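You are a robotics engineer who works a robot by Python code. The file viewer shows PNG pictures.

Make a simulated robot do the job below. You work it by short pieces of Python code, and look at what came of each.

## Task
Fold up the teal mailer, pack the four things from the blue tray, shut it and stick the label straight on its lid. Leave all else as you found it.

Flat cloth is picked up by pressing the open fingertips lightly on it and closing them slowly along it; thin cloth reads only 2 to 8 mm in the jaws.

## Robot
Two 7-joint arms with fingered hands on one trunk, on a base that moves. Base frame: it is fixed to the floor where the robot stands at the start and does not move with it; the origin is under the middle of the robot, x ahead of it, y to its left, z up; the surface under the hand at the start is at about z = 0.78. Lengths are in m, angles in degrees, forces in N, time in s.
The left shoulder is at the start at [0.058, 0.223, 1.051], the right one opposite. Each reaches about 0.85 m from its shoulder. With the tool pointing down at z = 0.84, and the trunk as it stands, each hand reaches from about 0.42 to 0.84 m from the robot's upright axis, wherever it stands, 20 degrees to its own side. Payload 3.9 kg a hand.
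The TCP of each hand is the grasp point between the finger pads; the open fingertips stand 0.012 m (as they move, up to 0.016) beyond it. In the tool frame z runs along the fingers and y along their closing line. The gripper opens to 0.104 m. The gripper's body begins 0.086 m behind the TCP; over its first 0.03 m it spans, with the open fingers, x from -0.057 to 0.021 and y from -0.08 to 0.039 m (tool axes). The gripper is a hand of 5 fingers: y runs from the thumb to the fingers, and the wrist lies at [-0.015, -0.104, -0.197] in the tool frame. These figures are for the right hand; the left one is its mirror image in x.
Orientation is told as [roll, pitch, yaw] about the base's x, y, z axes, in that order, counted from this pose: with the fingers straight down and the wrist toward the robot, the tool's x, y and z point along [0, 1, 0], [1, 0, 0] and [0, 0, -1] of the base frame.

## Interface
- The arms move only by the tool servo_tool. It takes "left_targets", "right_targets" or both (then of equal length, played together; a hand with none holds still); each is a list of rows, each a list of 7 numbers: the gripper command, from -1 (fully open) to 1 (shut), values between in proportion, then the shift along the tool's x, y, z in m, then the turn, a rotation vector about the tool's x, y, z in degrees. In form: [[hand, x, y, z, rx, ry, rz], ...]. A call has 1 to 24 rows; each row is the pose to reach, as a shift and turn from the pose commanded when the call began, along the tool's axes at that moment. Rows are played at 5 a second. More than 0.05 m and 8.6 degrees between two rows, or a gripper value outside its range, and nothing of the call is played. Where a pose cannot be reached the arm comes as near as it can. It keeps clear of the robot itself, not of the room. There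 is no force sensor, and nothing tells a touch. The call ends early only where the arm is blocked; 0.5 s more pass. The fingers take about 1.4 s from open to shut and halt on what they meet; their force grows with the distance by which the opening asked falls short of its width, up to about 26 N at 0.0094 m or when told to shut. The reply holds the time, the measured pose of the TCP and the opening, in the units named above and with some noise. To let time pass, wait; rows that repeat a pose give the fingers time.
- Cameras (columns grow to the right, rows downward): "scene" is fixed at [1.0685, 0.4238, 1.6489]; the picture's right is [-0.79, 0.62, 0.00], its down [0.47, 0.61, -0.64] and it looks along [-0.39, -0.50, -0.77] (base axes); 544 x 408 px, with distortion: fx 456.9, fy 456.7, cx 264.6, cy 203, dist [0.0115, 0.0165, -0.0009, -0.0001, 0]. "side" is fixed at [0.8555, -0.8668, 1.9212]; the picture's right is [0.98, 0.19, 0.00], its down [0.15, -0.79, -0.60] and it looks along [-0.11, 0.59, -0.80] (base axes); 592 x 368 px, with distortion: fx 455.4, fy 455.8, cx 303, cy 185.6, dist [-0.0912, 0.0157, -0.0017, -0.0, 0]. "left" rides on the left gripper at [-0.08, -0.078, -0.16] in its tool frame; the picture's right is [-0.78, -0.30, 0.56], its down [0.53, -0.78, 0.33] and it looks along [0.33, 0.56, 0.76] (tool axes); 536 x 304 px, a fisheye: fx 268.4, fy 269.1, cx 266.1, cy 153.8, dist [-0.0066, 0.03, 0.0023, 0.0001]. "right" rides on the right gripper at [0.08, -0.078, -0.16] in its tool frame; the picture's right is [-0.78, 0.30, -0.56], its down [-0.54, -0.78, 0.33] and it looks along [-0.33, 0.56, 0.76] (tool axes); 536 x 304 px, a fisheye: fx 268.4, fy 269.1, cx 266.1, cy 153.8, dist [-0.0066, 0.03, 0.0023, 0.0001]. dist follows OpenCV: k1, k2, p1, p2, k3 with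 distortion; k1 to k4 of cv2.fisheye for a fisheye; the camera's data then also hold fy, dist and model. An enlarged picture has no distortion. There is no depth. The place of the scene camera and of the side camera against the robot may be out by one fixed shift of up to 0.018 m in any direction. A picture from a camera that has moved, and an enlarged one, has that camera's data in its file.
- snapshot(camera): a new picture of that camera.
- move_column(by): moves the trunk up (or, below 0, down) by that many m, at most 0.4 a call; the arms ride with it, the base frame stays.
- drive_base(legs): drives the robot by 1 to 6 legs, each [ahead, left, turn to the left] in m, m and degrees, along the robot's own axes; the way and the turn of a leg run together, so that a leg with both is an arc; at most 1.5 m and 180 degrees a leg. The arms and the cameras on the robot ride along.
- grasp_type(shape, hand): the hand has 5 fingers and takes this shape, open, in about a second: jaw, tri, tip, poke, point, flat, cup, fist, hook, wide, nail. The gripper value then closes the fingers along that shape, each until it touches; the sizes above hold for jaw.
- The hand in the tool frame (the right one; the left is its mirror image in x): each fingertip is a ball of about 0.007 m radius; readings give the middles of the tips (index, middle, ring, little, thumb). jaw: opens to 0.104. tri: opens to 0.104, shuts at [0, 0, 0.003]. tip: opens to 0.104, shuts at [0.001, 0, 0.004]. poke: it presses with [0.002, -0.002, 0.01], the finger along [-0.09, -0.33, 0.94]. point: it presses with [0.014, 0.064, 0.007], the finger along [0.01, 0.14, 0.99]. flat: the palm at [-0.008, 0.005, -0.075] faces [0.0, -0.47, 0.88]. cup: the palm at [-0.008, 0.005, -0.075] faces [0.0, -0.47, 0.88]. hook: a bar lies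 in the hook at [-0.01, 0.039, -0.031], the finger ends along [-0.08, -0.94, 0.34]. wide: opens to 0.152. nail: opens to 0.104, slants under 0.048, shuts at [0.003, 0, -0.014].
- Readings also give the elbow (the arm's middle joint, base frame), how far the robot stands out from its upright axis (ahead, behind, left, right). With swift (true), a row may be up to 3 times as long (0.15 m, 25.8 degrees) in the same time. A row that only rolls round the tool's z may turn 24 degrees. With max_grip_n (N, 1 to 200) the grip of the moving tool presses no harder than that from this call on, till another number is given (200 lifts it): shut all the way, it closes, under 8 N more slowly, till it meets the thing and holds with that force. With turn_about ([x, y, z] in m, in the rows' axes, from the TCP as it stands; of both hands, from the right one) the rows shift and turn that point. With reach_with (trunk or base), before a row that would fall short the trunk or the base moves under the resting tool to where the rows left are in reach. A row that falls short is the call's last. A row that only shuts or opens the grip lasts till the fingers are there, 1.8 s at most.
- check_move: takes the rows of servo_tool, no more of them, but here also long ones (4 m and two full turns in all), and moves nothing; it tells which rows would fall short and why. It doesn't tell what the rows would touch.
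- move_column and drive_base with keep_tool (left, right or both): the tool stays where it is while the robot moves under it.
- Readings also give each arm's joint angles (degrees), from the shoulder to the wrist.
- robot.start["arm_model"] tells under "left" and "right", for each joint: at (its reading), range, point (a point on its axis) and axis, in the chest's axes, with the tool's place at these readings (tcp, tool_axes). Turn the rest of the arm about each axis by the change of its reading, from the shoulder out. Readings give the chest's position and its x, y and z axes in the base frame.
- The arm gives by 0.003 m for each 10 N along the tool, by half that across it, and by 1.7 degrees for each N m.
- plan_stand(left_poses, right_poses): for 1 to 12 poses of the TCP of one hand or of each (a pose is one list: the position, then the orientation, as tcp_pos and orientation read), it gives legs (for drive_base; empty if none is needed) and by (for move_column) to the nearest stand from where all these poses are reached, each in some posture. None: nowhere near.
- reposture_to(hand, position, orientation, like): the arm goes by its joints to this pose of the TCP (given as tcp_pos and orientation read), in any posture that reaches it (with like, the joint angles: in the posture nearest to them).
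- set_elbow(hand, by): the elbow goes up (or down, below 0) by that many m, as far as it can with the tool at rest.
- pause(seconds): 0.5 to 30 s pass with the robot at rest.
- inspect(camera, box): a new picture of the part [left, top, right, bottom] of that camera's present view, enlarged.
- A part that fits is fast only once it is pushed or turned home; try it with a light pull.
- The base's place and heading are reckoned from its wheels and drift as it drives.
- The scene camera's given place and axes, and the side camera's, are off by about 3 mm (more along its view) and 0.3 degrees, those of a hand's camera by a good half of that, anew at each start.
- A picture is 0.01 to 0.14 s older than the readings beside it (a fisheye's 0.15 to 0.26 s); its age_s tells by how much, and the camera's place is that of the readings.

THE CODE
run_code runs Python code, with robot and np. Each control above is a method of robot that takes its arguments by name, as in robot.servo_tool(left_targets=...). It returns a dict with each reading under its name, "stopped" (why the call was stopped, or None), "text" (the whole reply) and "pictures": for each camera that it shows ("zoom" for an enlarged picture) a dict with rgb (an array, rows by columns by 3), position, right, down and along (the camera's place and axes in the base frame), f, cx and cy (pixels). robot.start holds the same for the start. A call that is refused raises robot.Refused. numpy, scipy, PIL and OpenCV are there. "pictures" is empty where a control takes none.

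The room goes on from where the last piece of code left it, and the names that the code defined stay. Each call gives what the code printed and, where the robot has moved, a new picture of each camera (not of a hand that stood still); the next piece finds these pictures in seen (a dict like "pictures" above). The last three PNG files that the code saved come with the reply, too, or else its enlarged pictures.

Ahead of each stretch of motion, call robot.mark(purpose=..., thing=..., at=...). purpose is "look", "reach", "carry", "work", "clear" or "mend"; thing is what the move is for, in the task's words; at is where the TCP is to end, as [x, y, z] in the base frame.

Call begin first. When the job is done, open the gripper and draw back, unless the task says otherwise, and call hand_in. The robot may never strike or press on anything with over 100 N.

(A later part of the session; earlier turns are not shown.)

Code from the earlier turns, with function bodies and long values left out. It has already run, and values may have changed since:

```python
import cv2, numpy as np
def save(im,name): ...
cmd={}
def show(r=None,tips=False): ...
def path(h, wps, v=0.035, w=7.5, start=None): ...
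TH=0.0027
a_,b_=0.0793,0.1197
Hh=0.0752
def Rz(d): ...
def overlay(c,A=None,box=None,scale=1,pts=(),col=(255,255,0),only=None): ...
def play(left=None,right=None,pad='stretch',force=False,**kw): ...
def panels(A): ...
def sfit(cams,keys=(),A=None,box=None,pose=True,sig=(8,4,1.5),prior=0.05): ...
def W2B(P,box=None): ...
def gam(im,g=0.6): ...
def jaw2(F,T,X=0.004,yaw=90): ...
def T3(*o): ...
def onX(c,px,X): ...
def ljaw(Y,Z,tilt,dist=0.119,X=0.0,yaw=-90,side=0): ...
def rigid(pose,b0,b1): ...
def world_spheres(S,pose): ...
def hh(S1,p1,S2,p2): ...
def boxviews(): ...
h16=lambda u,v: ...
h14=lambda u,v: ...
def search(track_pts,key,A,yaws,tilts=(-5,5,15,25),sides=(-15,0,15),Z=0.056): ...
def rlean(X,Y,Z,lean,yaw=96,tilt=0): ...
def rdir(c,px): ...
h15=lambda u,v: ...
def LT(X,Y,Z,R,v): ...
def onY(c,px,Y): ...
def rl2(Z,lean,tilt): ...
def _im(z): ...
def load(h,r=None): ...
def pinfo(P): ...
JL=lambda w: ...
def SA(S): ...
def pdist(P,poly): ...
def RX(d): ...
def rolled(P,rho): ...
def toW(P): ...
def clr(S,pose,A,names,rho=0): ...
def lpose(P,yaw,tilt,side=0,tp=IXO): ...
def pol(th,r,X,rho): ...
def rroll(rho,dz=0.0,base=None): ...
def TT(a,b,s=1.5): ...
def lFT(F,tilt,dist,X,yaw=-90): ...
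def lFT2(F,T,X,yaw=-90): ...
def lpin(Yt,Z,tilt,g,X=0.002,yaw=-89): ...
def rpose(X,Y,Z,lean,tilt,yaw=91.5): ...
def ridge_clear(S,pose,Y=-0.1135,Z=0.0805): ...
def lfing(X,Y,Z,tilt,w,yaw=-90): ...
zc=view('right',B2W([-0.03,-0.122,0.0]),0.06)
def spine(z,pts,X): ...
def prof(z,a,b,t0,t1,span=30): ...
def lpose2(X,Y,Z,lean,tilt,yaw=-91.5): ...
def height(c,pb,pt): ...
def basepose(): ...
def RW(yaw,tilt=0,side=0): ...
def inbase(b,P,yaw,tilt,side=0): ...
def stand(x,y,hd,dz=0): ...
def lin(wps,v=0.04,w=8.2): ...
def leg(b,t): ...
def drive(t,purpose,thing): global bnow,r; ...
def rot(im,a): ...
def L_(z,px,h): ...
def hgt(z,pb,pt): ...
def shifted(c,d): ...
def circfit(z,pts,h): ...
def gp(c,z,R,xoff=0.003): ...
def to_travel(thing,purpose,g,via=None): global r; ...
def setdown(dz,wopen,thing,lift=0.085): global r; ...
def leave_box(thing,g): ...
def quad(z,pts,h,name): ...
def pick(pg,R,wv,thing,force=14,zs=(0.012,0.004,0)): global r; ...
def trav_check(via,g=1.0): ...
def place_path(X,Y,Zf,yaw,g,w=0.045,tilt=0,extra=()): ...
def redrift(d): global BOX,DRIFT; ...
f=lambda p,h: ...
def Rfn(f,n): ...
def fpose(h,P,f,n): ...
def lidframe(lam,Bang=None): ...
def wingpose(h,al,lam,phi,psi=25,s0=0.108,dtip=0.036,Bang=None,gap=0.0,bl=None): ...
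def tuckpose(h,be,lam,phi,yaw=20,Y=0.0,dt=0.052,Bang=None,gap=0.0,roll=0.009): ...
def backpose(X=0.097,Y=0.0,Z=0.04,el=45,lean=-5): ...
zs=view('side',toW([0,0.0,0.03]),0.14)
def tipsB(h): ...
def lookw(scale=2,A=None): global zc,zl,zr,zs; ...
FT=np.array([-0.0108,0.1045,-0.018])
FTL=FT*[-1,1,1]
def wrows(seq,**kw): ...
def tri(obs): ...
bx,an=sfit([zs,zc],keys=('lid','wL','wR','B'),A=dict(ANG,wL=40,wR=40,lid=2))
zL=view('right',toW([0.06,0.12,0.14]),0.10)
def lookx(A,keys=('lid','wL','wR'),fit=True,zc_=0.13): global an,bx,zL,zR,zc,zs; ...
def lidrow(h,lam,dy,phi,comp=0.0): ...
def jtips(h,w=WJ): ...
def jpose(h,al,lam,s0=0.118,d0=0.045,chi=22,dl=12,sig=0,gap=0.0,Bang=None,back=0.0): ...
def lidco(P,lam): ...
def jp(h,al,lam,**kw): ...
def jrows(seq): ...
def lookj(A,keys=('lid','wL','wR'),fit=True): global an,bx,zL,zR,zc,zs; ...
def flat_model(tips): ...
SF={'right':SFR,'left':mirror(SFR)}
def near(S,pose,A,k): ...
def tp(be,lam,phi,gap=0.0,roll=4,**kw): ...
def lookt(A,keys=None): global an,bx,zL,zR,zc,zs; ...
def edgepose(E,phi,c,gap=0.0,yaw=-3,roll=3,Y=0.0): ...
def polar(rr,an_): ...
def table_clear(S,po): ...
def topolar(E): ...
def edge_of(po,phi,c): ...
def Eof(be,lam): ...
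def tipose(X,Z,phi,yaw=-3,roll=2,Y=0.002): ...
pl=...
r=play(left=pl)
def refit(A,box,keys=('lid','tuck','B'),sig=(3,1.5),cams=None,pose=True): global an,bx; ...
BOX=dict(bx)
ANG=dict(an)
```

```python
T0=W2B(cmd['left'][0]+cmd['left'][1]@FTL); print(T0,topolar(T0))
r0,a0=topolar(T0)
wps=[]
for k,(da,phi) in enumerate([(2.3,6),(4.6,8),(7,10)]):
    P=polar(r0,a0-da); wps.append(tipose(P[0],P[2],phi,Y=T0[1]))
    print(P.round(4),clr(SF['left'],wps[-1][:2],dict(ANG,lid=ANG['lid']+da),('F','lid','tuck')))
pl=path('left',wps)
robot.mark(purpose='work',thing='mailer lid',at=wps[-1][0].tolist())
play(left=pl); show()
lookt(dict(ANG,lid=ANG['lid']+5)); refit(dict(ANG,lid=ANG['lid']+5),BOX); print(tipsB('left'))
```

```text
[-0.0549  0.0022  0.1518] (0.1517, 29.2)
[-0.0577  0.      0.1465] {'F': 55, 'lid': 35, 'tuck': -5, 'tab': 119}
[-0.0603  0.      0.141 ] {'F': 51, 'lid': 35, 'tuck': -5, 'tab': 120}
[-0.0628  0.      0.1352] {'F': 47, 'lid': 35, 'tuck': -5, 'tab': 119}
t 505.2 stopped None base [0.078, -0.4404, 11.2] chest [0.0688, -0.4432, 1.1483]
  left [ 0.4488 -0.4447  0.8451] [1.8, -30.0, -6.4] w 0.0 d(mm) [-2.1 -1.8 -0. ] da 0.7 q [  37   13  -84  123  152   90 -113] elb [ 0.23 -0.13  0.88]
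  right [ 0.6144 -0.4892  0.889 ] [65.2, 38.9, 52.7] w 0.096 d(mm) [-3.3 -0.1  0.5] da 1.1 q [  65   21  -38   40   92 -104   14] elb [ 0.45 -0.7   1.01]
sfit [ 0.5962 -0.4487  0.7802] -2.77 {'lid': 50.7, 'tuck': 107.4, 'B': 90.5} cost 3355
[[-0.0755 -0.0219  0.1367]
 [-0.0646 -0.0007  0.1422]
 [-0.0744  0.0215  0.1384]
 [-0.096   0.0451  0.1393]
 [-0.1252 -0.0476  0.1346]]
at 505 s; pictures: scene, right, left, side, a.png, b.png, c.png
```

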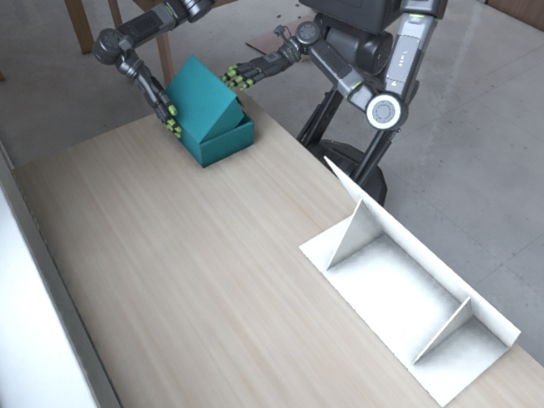

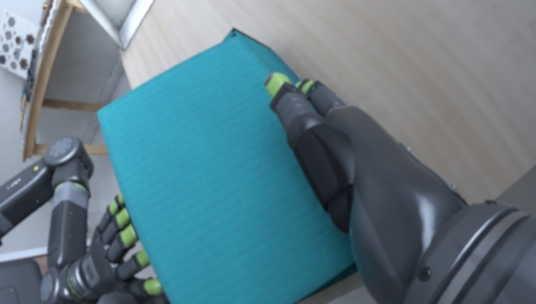

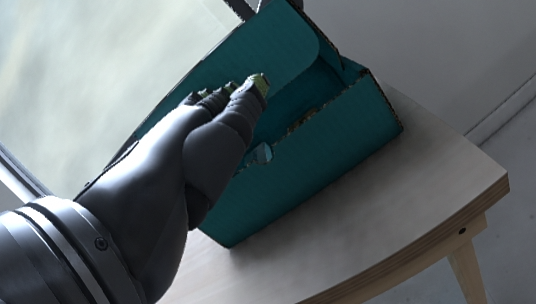

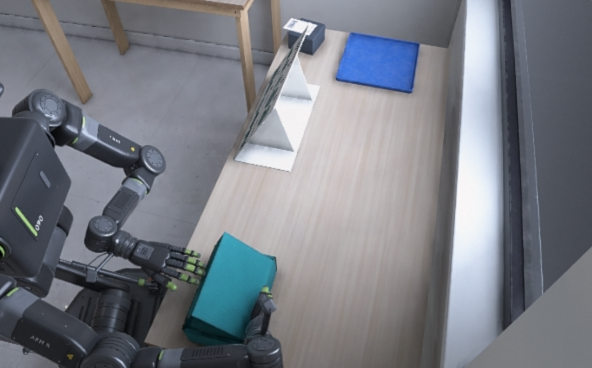

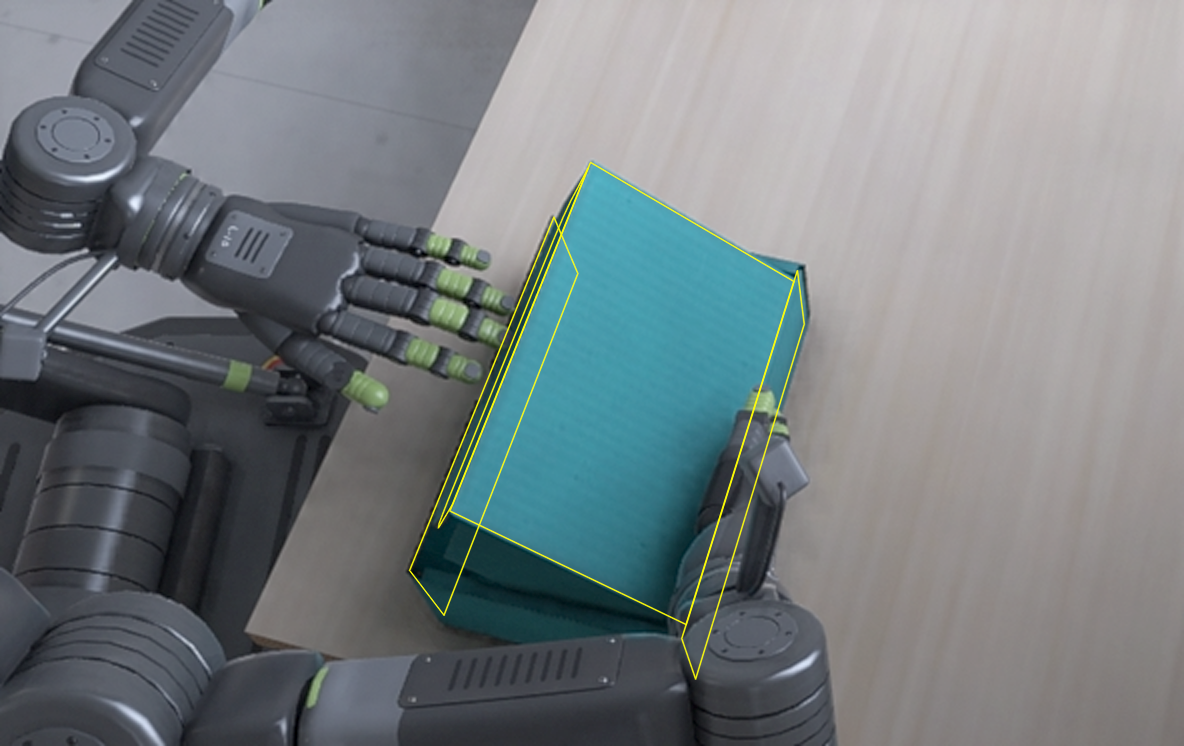

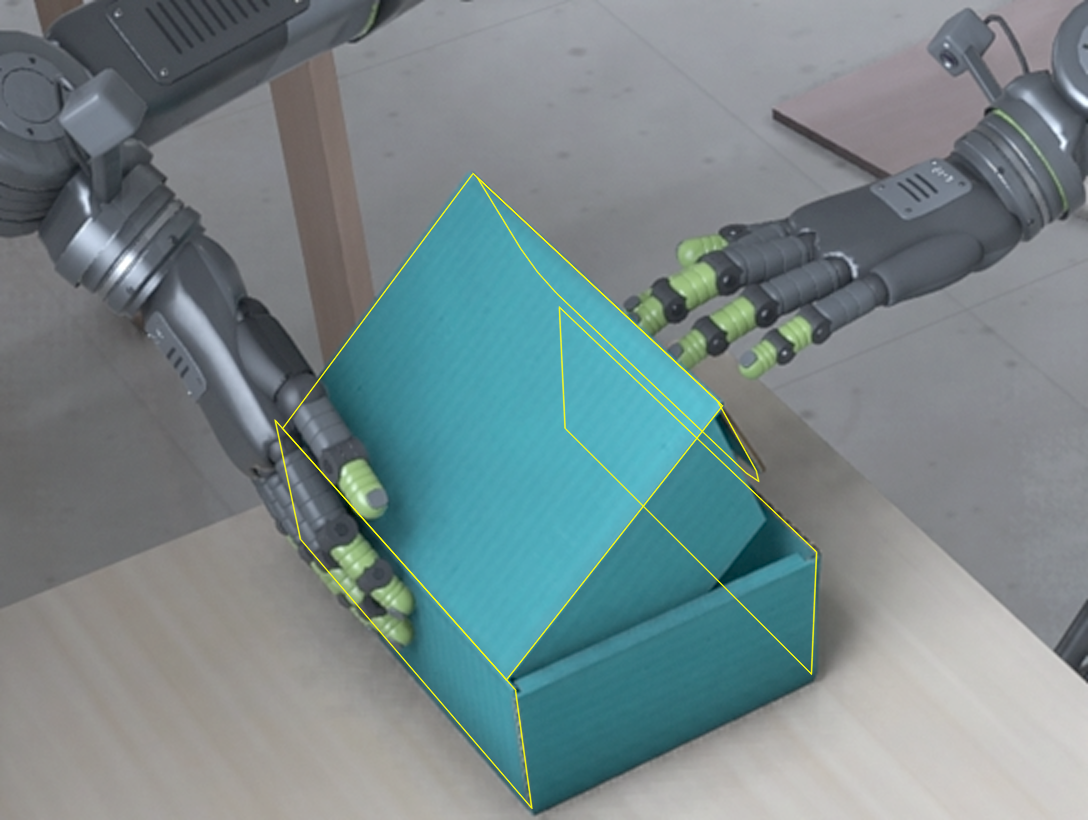

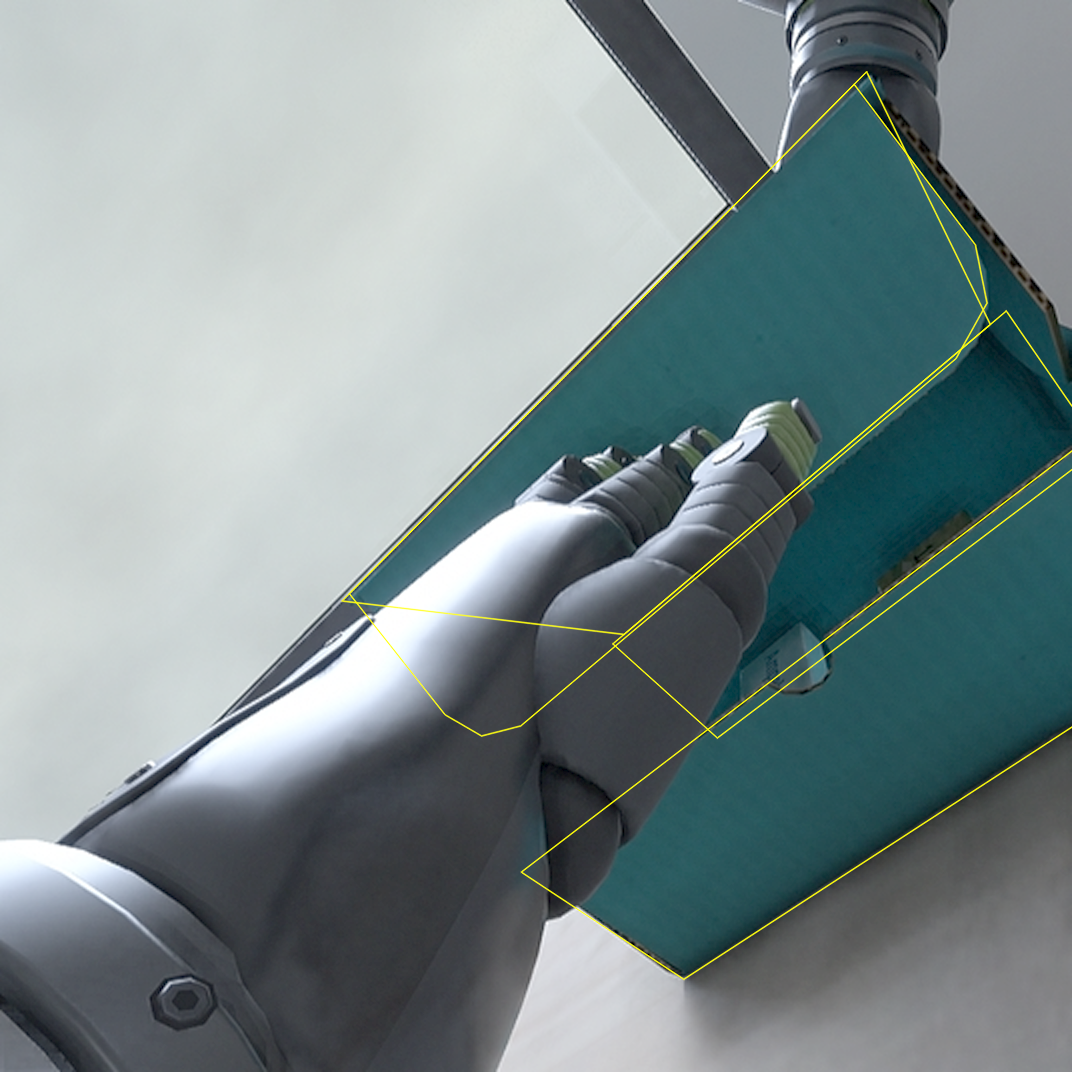

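```python
BOX=dict(bx); ANG=dict(an)
T0=W2B(cmd['left'][0]+cmd['left'][1]@FTL); print(T0,topolar(T0))
r0,a0=topolar(T0)
wps=[]
for k,(da,phi,dr) in enumerate([(3,10,0.001),(6,10,0.002),(9,10,0.003)]):
    P=polar(r0-dr,a0-da); wps.append(tipose(P[0],P[2],phi,Y=T0[1]))
    print(P.round(4),clr(SF['left'],wps[-1][:2],dict(ANG,lid=ANG['lid']+da),('F','lid','tuck')))
pl=path('left',wps)
robot.mark(purpose='work',thing='mailer lid',at=wps[-1][0].tolist())
play(left=pl); show()
A=dict(ANG,lid=ANG['lid']+9,tuck=109)
lookt(A); refit(A,BOX); print(tipsB('left')); print(panels(an)['tuck'].round(4))
```

```text
[-0.0631  0.0025  0.1352] (0.1529, 22.0)
[-0.065   0.      0.1274] {'F': 40, 'lid': 35, 'tuck': -5, 'tab': 112}
[-0.0664  0.      0.1195] {'F': 33, 'lid': 35, 'tuck': -6, 'tab': 104}
[-0.0674  0.      0.1116] {'F': 26, 'lid': 34, 'tuck': -7, 'tab': 96}
t 506.5 stopped None base [0.078, -0.4404, 11.2] chest [0.0686, -0.4433, 1.1483]
  left [ 0.4441 -0.4445  0.8221] [2.0, -29.8, -6.2] w 0.0 d(mm) [-2.4 -1.2  0.6] da 0.8 q [  35   14  -86  121  149   88 -110] elb [ 0.22 -0.12  0.87]
  right [ 0.6146 -0.4894  0.8892] [65.2, 38.9, 52.6] w 0.0 d(mm) [-3.1 -0.3  0.7] da 1.1 q [  65   21  -38   40   92 -104   14] elb [ 0.45 -0.7   1.01]
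sfit [ 0.5949 -0.4484  0.7802] -2.89 {'lid': 59.6, 'tuck': 115.0, 'B': 89.3} cost 3402
[[-0.0803 -0.0213  0.1134]
 [-0.0696 -0.0008  0.1147]
 [-0.0791  0.0221  0.1152]
 [-0.1007  0.0457  0.1163]
 [-0.1301 -0.047   0.1114]]
[[-0.0526 -0.106   0.1579]
 [-0.0579 -0.106   0.1082]
 [-0.0593 -0.1     0.0953]
 [-0.0599 -0.086   0.0896]
 [-0.0599  0.086   0.0896]
 [-0.0593  0.1     0.0953]
 [-0.0579  0.106   0.1082]
 [-0.0526  0.106   0.1579]]
at 507 s; pictures: scene, right, left, side, a.png, b.png, c.png
```

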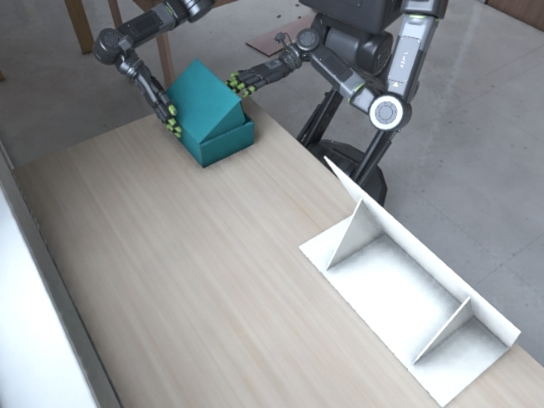

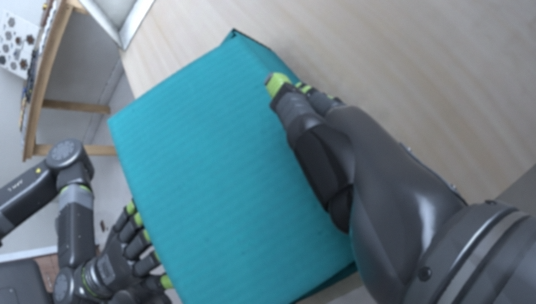

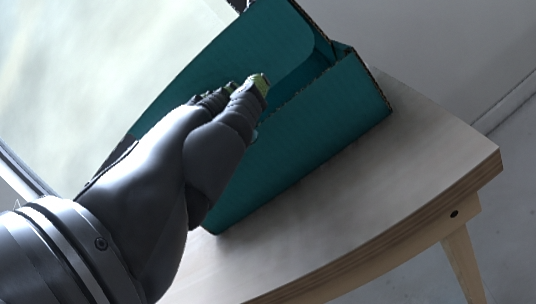

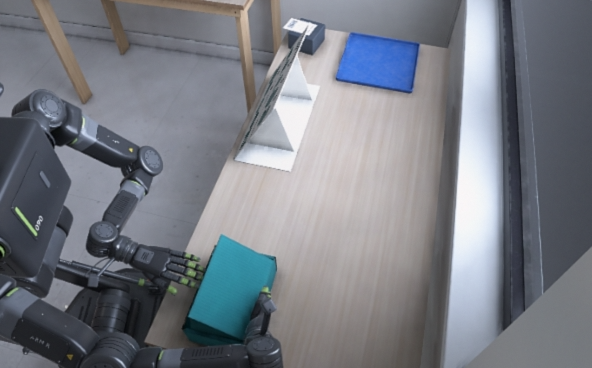

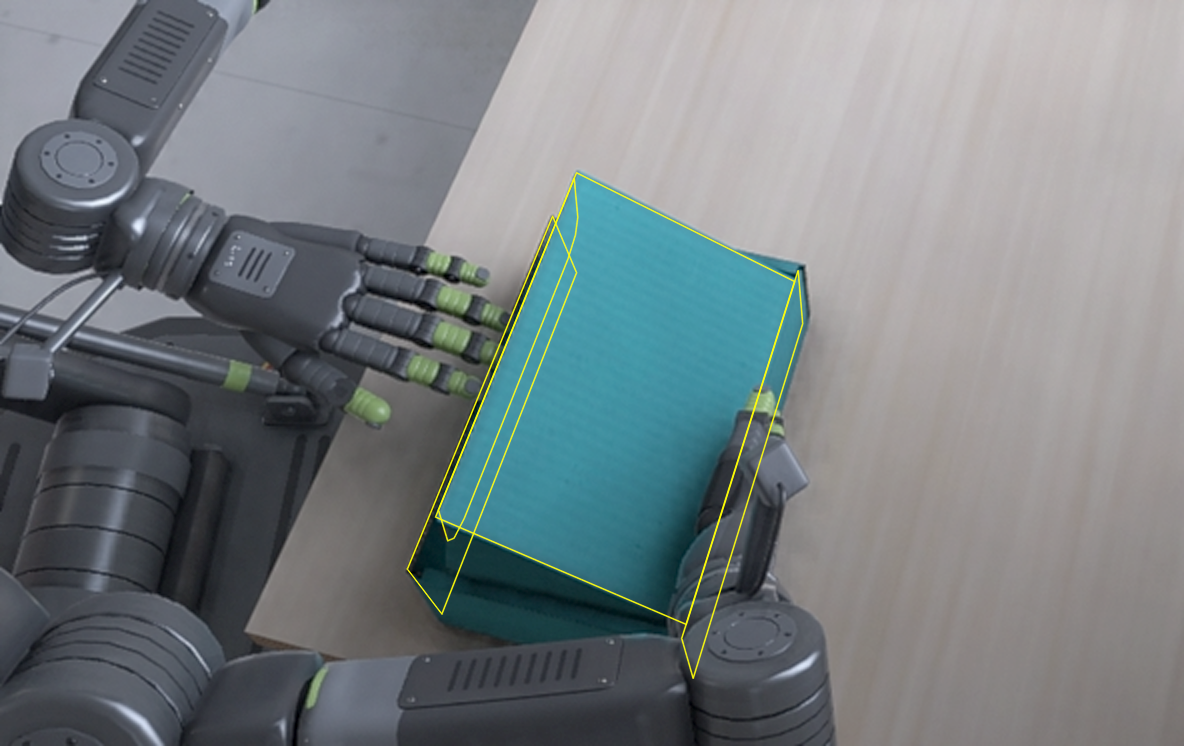

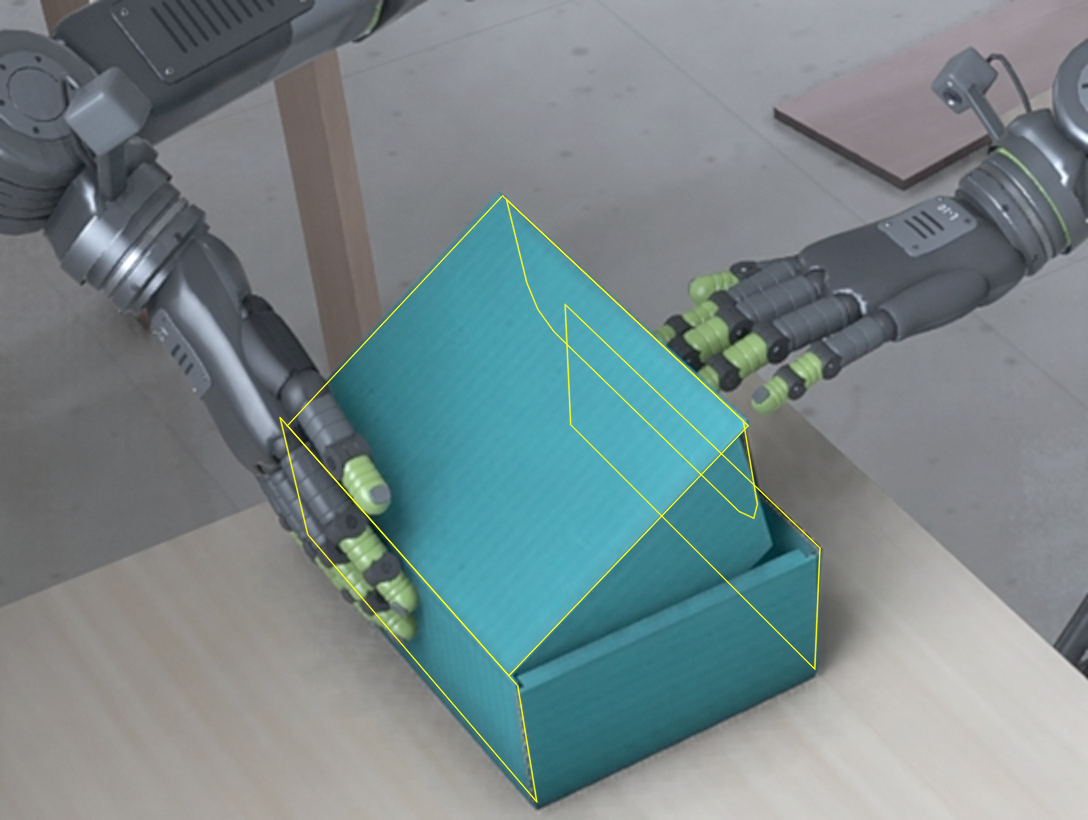

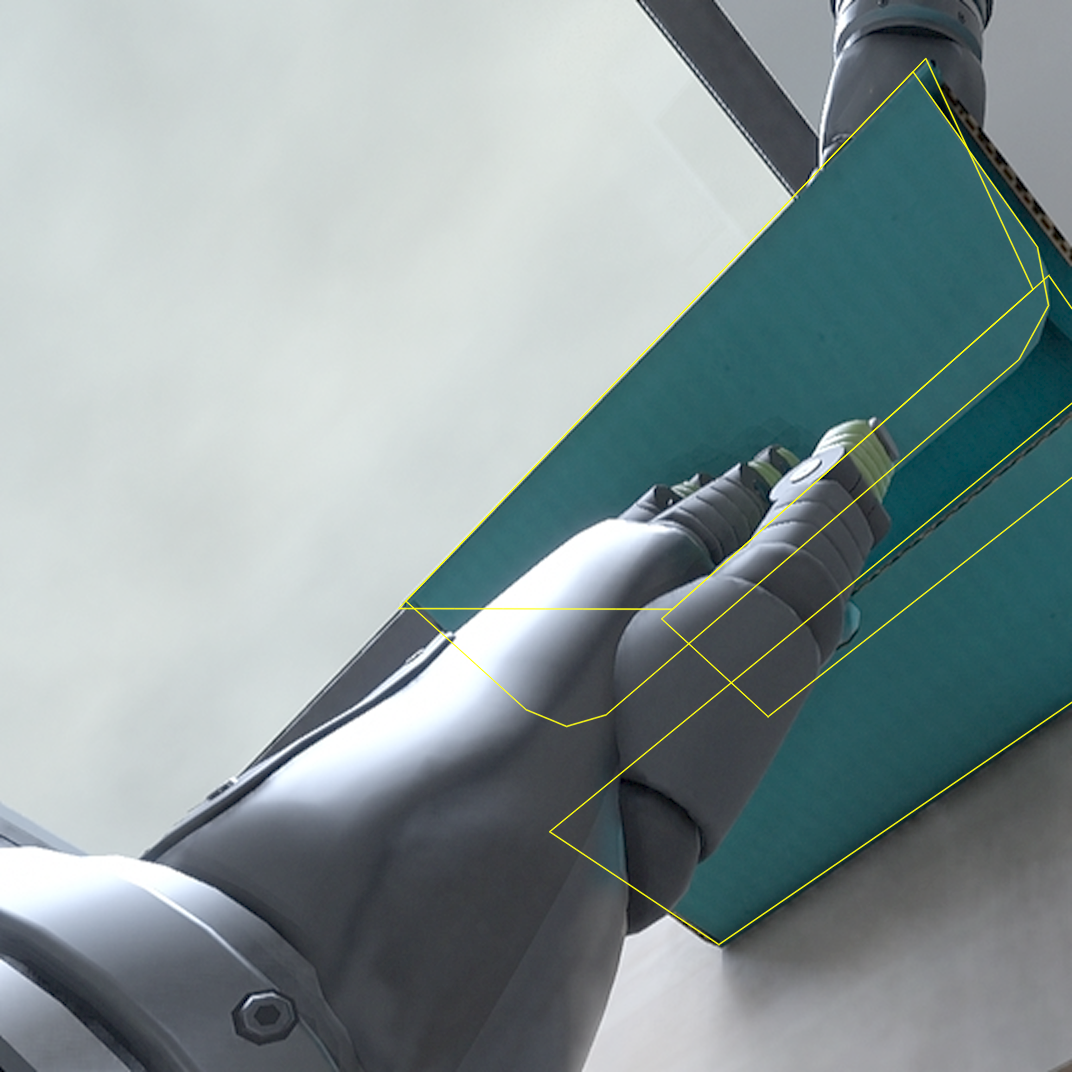

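```python
BOX=dict(bx); ANG=dict(an)
T0=W2B(cmd['left'][0]+cmd['left'][1]@FTL); print(T0,topolar(T0))
r0,a0=topolar(T0)
wps=[]
for k,(da,phi,dr) in enumerate([(3,11,0.000),(6,12.5,0.000),(9,14,0.000)]):
    P=polar(r0-dr,a0-da); wps.append(tipose(P[0],P[2],phi,Y=T0[1]))
    print(P.round(4),clr(SF['left'],wps[-1][:2],dict(ANG,lid=ANG['lid']+da),('F','lid','tuck')))
pl=path('left',wps)
robot.mark(purpose='work',thing='mailer lid',at=wps[-1][0].tolist())
play(left=pl); show()
A=dict(ANG,lid=ANG['lid']+9,tuck=114)
lookt(A); refit(A,BOX); print(tipsB('left')); print(panels(an)['tuck'].round(4))
```

```text
[-0.0661  0.0022  0.1116] (0.1501, 13.0)
[-0.0677  0.      0.104 ] {'F': 20, 'lid': 37, 'tuck': -1, 'tab': 91}
[-0.0688  0.      0.0962] {'F': 12, 'lid': 37, 'tuck': -1, 'tab': 87}
[-0.0696  0.      0.0884] {'F': 5, 'lid': 37, 'tuck': -1, 'tab': 80}
t 507.7 stopped None base [0.078, -0.4404, 11.2] chest [0.0673, -0.443, 1.1498]
  left [ 0.437  -0.4436  0.804 ] [1.2, -25.3, -5.9] w 0.0 d(mm) [-1.6 -0.9 -0.2] da 0.5 q [  34   14  -85  120  153   88 -111] elb [ 0.21 -0.12  0.87]
  right [ 0.6125 -0.4894  0.8891] [65.4, 39.2, 53.1] w 0.0962 d(mm) [-5.2 -0.3  0.6] da 1.4 q [  65   21  -38   40   92 -104   14] elb [ 0.44 -0.71  1.01]
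sfit [ 0.5799 -0.4526  0.7802] -7.49 {'lid': 9.9, 'tuck': 133.2, 'B': 125.9} cost 11508
[[-0.0809 -0.0207  0.0895]
 [-0.07    0.0014  0.0879]
 [-0.0796  0.0227  0.0909]
 [-0.1011  0.0462  0.0935]
 [-0.1306 -0.0464  0.0917]]
[[-0.0759 -0.106   0.1717]
 [-0.0768 -0.106   0.1217]
 [-0.077  -0.1     0.1087]
 [-0.0771 -0.086   0.103 ]
 [-0.0771  0.086   0.103 ]
 [-0.077   0.1     0.1087]
 [-0.0768  0.106   0.1217]
 [-0.0759  0.106   0.1717]]
at 508 s; pictures: scene, right, left, side, a.png, b.png, c.png
```

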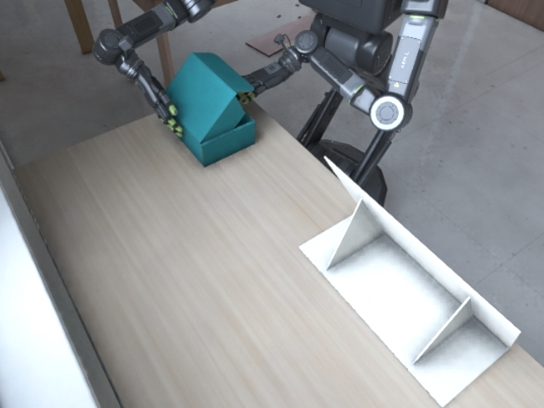

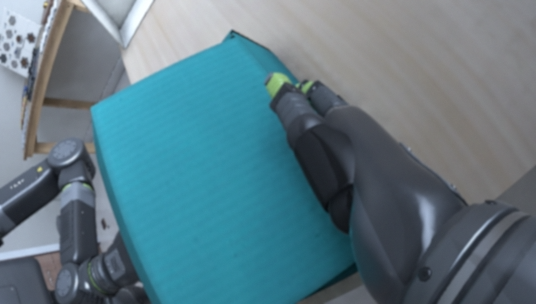

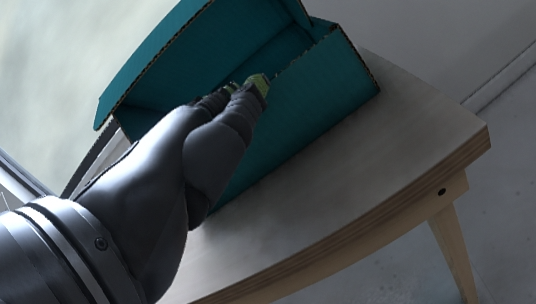

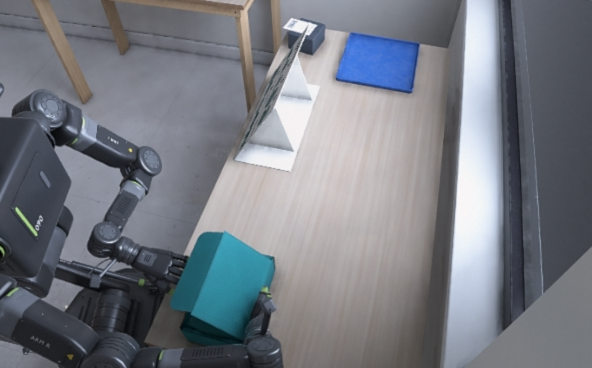

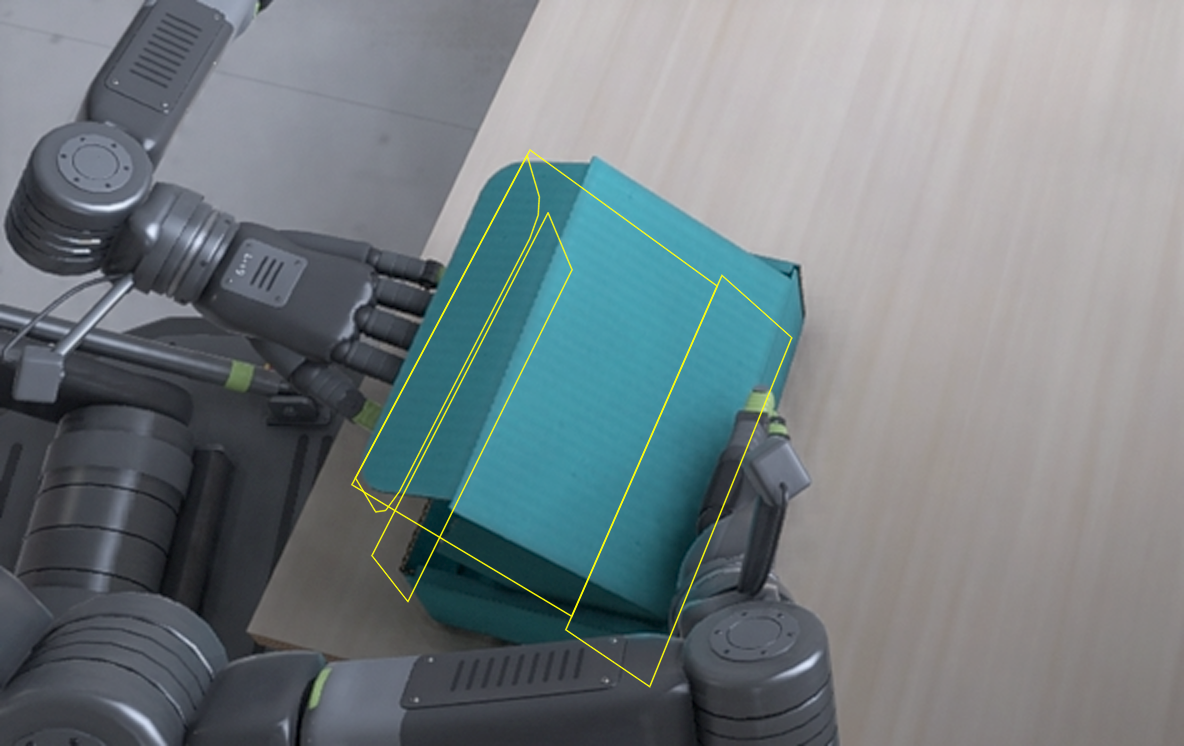

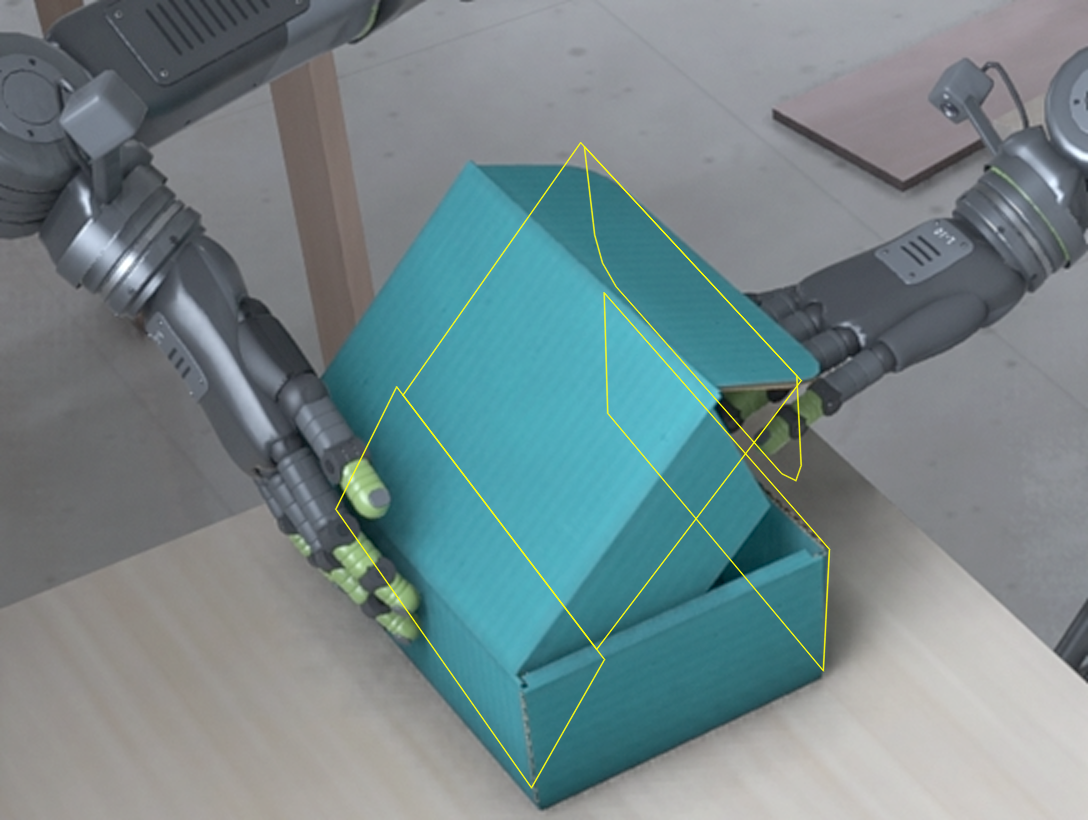

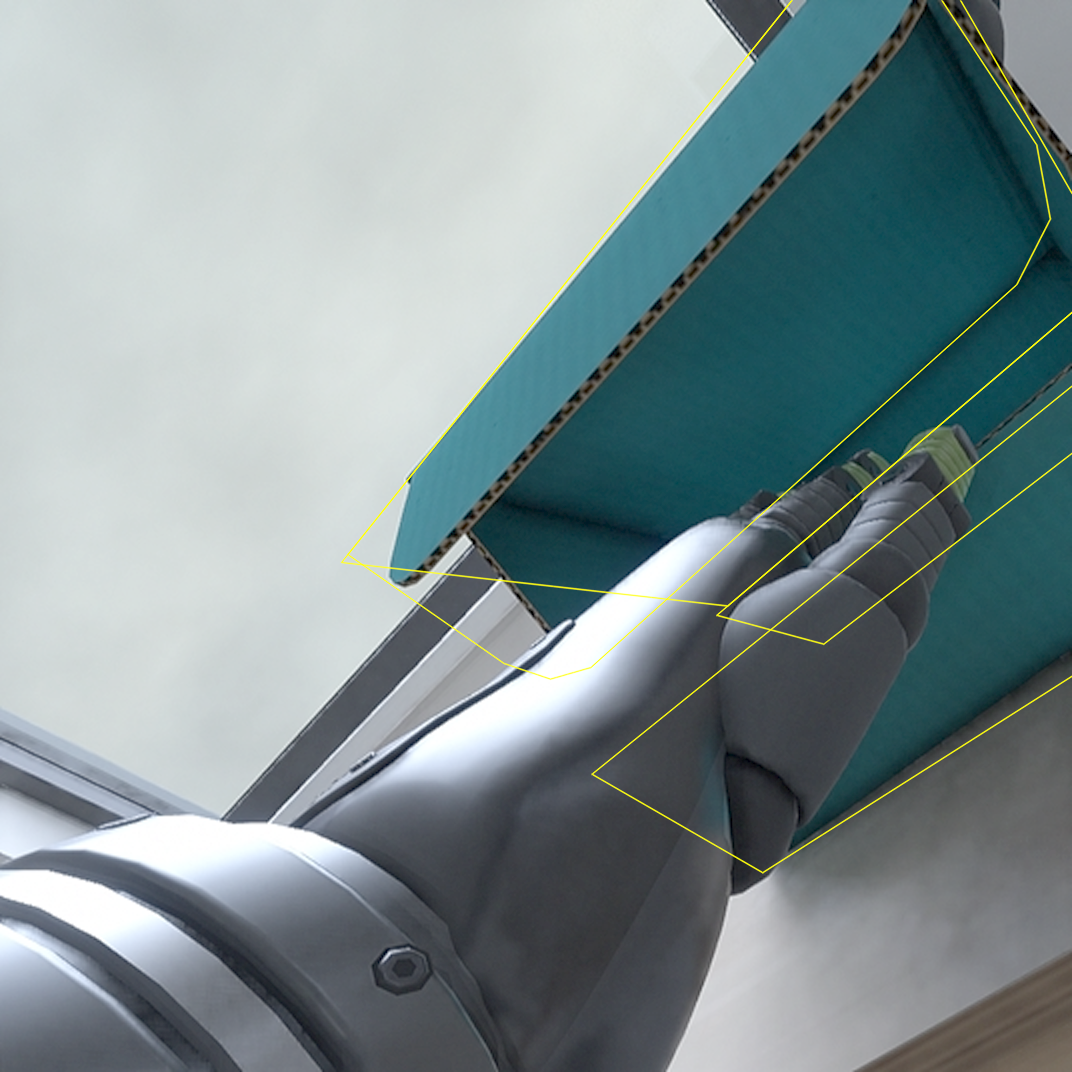

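```python
import linecache
A=dict(ANG,lid=49,tuck=55,B=91)
refit(A,BOX,sig=(6,3,1.5))
fn=lookt.__code__.co_filename; print(fn)
ks=[k for k in linecache.cache if k.startswith(fn[:4])]; print(len(ks),ks[-12:])
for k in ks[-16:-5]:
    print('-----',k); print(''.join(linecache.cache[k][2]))
```

```text
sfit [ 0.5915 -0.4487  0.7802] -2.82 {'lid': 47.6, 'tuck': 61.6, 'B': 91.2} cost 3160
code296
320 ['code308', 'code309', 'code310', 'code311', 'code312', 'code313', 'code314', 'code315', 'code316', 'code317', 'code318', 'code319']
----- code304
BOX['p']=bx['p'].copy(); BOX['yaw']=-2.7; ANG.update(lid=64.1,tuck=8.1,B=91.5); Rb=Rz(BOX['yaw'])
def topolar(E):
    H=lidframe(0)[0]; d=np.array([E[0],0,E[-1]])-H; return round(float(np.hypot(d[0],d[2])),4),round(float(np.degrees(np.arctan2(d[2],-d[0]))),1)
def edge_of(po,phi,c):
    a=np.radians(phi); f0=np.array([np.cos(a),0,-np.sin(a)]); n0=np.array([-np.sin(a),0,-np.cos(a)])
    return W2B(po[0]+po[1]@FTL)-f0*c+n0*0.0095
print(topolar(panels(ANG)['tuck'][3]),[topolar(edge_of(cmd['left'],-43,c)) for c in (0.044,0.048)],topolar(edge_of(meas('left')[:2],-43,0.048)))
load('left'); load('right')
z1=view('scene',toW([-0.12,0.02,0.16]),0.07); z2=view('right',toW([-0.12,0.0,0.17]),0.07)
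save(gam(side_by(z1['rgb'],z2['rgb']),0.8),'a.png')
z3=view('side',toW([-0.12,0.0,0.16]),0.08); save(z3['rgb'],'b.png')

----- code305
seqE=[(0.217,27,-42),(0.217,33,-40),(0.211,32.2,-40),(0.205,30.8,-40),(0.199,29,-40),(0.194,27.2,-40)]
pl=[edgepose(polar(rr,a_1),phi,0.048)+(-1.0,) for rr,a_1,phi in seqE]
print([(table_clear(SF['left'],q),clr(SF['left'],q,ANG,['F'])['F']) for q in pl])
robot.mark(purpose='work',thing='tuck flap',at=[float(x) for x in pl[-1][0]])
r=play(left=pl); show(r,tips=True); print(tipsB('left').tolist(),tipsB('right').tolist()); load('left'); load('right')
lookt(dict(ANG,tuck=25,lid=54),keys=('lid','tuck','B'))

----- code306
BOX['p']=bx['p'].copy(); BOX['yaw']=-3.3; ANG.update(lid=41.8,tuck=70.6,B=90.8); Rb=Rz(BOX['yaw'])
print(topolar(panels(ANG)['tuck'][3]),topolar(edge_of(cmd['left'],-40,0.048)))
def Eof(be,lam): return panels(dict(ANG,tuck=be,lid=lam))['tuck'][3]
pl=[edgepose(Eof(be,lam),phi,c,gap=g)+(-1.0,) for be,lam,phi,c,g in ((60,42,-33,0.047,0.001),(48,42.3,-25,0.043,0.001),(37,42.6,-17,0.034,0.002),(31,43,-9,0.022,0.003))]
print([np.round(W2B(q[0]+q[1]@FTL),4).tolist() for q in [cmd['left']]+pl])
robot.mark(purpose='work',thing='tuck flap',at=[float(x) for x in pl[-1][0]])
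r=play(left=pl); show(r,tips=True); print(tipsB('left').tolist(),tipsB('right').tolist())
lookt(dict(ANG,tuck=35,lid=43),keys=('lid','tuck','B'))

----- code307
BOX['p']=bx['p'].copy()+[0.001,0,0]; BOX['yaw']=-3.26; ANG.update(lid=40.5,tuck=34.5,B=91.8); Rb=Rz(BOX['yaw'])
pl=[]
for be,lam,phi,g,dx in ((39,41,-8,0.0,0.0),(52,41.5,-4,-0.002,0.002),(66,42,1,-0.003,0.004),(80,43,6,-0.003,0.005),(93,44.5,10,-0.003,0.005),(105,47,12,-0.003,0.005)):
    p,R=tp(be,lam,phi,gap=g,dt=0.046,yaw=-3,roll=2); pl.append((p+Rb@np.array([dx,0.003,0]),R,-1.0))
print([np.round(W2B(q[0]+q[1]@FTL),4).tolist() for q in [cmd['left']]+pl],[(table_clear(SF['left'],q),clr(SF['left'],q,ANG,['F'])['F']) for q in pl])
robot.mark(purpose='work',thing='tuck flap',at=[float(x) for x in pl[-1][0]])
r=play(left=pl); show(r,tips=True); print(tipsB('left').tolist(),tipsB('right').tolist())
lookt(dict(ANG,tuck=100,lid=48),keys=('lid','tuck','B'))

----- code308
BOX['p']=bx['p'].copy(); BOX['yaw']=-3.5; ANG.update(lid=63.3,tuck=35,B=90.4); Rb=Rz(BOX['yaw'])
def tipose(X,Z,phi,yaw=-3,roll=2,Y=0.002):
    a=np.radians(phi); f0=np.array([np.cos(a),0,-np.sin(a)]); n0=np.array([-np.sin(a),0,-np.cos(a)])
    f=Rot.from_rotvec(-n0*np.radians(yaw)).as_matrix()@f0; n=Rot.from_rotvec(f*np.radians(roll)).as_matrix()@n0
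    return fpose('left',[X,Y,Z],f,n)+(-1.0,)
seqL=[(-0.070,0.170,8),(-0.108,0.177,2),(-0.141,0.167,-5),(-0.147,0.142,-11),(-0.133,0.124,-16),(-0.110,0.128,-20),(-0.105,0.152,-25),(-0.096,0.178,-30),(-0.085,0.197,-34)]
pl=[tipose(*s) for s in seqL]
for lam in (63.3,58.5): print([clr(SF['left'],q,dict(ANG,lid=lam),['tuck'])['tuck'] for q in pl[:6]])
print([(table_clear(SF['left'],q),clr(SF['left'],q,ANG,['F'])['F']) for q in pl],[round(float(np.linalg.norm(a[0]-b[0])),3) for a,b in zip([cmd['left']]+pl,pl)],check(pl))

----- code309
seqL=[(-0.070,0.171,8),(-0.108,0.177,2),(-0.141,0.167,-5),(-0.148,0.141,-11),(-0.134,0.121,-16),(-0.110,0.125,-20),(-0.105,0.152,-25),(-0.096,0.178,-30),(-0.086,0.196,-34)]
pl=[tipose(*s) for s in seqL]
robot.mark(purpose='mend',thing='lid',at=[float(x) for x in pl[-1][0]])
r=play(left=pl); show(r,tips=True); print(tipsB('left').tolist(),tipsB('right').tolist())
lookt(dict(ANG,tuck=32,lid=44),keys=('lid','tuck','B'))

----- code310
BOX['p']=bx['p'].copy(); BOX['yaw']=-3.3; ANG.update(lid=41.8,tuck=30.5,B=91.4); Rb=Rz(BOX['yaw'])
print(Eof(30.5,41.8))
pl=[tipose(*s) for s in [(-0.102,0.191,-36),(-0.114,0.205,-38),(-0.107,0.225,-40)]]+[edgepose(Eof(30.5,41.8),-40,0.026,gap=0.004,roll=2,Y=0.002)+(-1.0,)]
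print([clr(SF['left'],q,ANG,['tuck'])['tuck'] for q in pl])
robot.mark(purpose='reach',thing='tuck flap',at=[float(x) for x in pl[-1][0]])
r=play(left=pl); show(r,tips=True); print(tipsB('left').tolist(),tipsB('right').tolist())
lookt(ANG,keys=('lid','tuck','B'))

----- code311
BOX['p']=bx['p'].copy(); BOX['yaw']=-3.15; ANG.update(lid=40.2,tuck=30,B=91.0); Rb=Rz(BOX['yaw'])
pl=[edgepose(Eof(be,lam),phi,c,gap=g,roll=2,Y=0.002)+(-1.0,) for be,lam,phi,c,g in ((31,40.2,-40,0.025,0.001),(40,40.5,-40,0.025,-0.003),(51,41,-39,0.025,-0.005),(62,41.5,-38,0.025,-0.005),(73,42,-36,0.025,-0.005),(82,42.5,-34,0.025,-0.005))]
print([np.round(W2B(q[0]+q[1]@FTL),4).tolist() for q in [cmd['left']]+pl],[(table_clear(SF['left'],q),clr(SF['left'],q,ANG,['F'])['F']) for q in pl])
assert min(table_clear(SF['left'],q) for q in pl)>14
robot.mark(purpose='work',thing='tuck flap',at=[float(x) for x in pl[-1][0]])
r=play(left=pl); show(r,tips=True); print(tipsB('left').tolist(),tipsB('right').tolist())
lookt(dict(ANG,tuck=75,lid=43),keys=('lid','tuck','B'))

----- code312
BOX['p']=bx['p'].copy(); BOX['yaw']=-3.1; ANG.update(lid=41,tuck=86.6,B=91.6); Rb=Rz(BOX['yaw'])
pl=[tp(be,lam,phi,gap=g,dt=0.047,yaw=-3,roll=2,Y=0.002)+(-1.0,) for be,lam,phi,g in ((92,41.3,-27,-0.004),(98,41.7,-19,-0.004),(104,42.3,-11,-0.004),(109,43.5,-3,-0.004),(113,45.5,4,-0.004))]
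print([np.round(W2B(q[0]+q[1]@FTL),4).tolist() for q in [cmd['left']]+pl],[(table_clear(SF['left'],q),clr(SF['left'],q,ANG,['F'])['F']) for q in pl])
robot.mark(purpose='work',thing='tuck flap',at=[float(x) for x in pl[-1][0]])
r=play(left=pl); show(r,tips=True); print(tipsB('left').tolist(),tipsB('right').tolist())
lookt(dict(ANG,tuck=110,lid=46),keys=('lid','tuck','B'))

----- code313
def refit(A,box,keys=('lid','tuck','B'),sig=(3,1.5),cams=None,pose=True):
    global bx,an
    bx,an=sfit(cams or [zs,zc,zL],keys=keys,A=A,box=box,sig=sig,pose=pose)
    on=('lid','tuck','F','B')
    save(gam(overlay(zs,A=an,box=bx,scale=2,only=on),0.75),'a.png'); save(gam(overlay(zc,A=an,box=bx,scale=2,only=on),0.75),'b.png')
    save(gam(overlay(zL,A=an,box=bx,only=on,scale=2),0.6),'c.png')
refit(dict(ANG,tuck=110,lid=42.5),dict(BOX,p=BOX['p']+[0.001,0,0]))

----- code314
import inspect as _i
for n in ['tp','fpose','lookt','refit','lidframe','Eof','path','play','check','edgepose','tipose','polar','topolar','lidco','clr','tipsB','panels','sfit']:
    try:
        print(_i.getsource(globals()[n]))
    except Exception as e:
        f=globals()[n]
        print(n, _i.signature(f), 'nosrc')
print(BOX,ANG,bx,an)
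at 508 s; pictures: a.png, b.png, c.png
```

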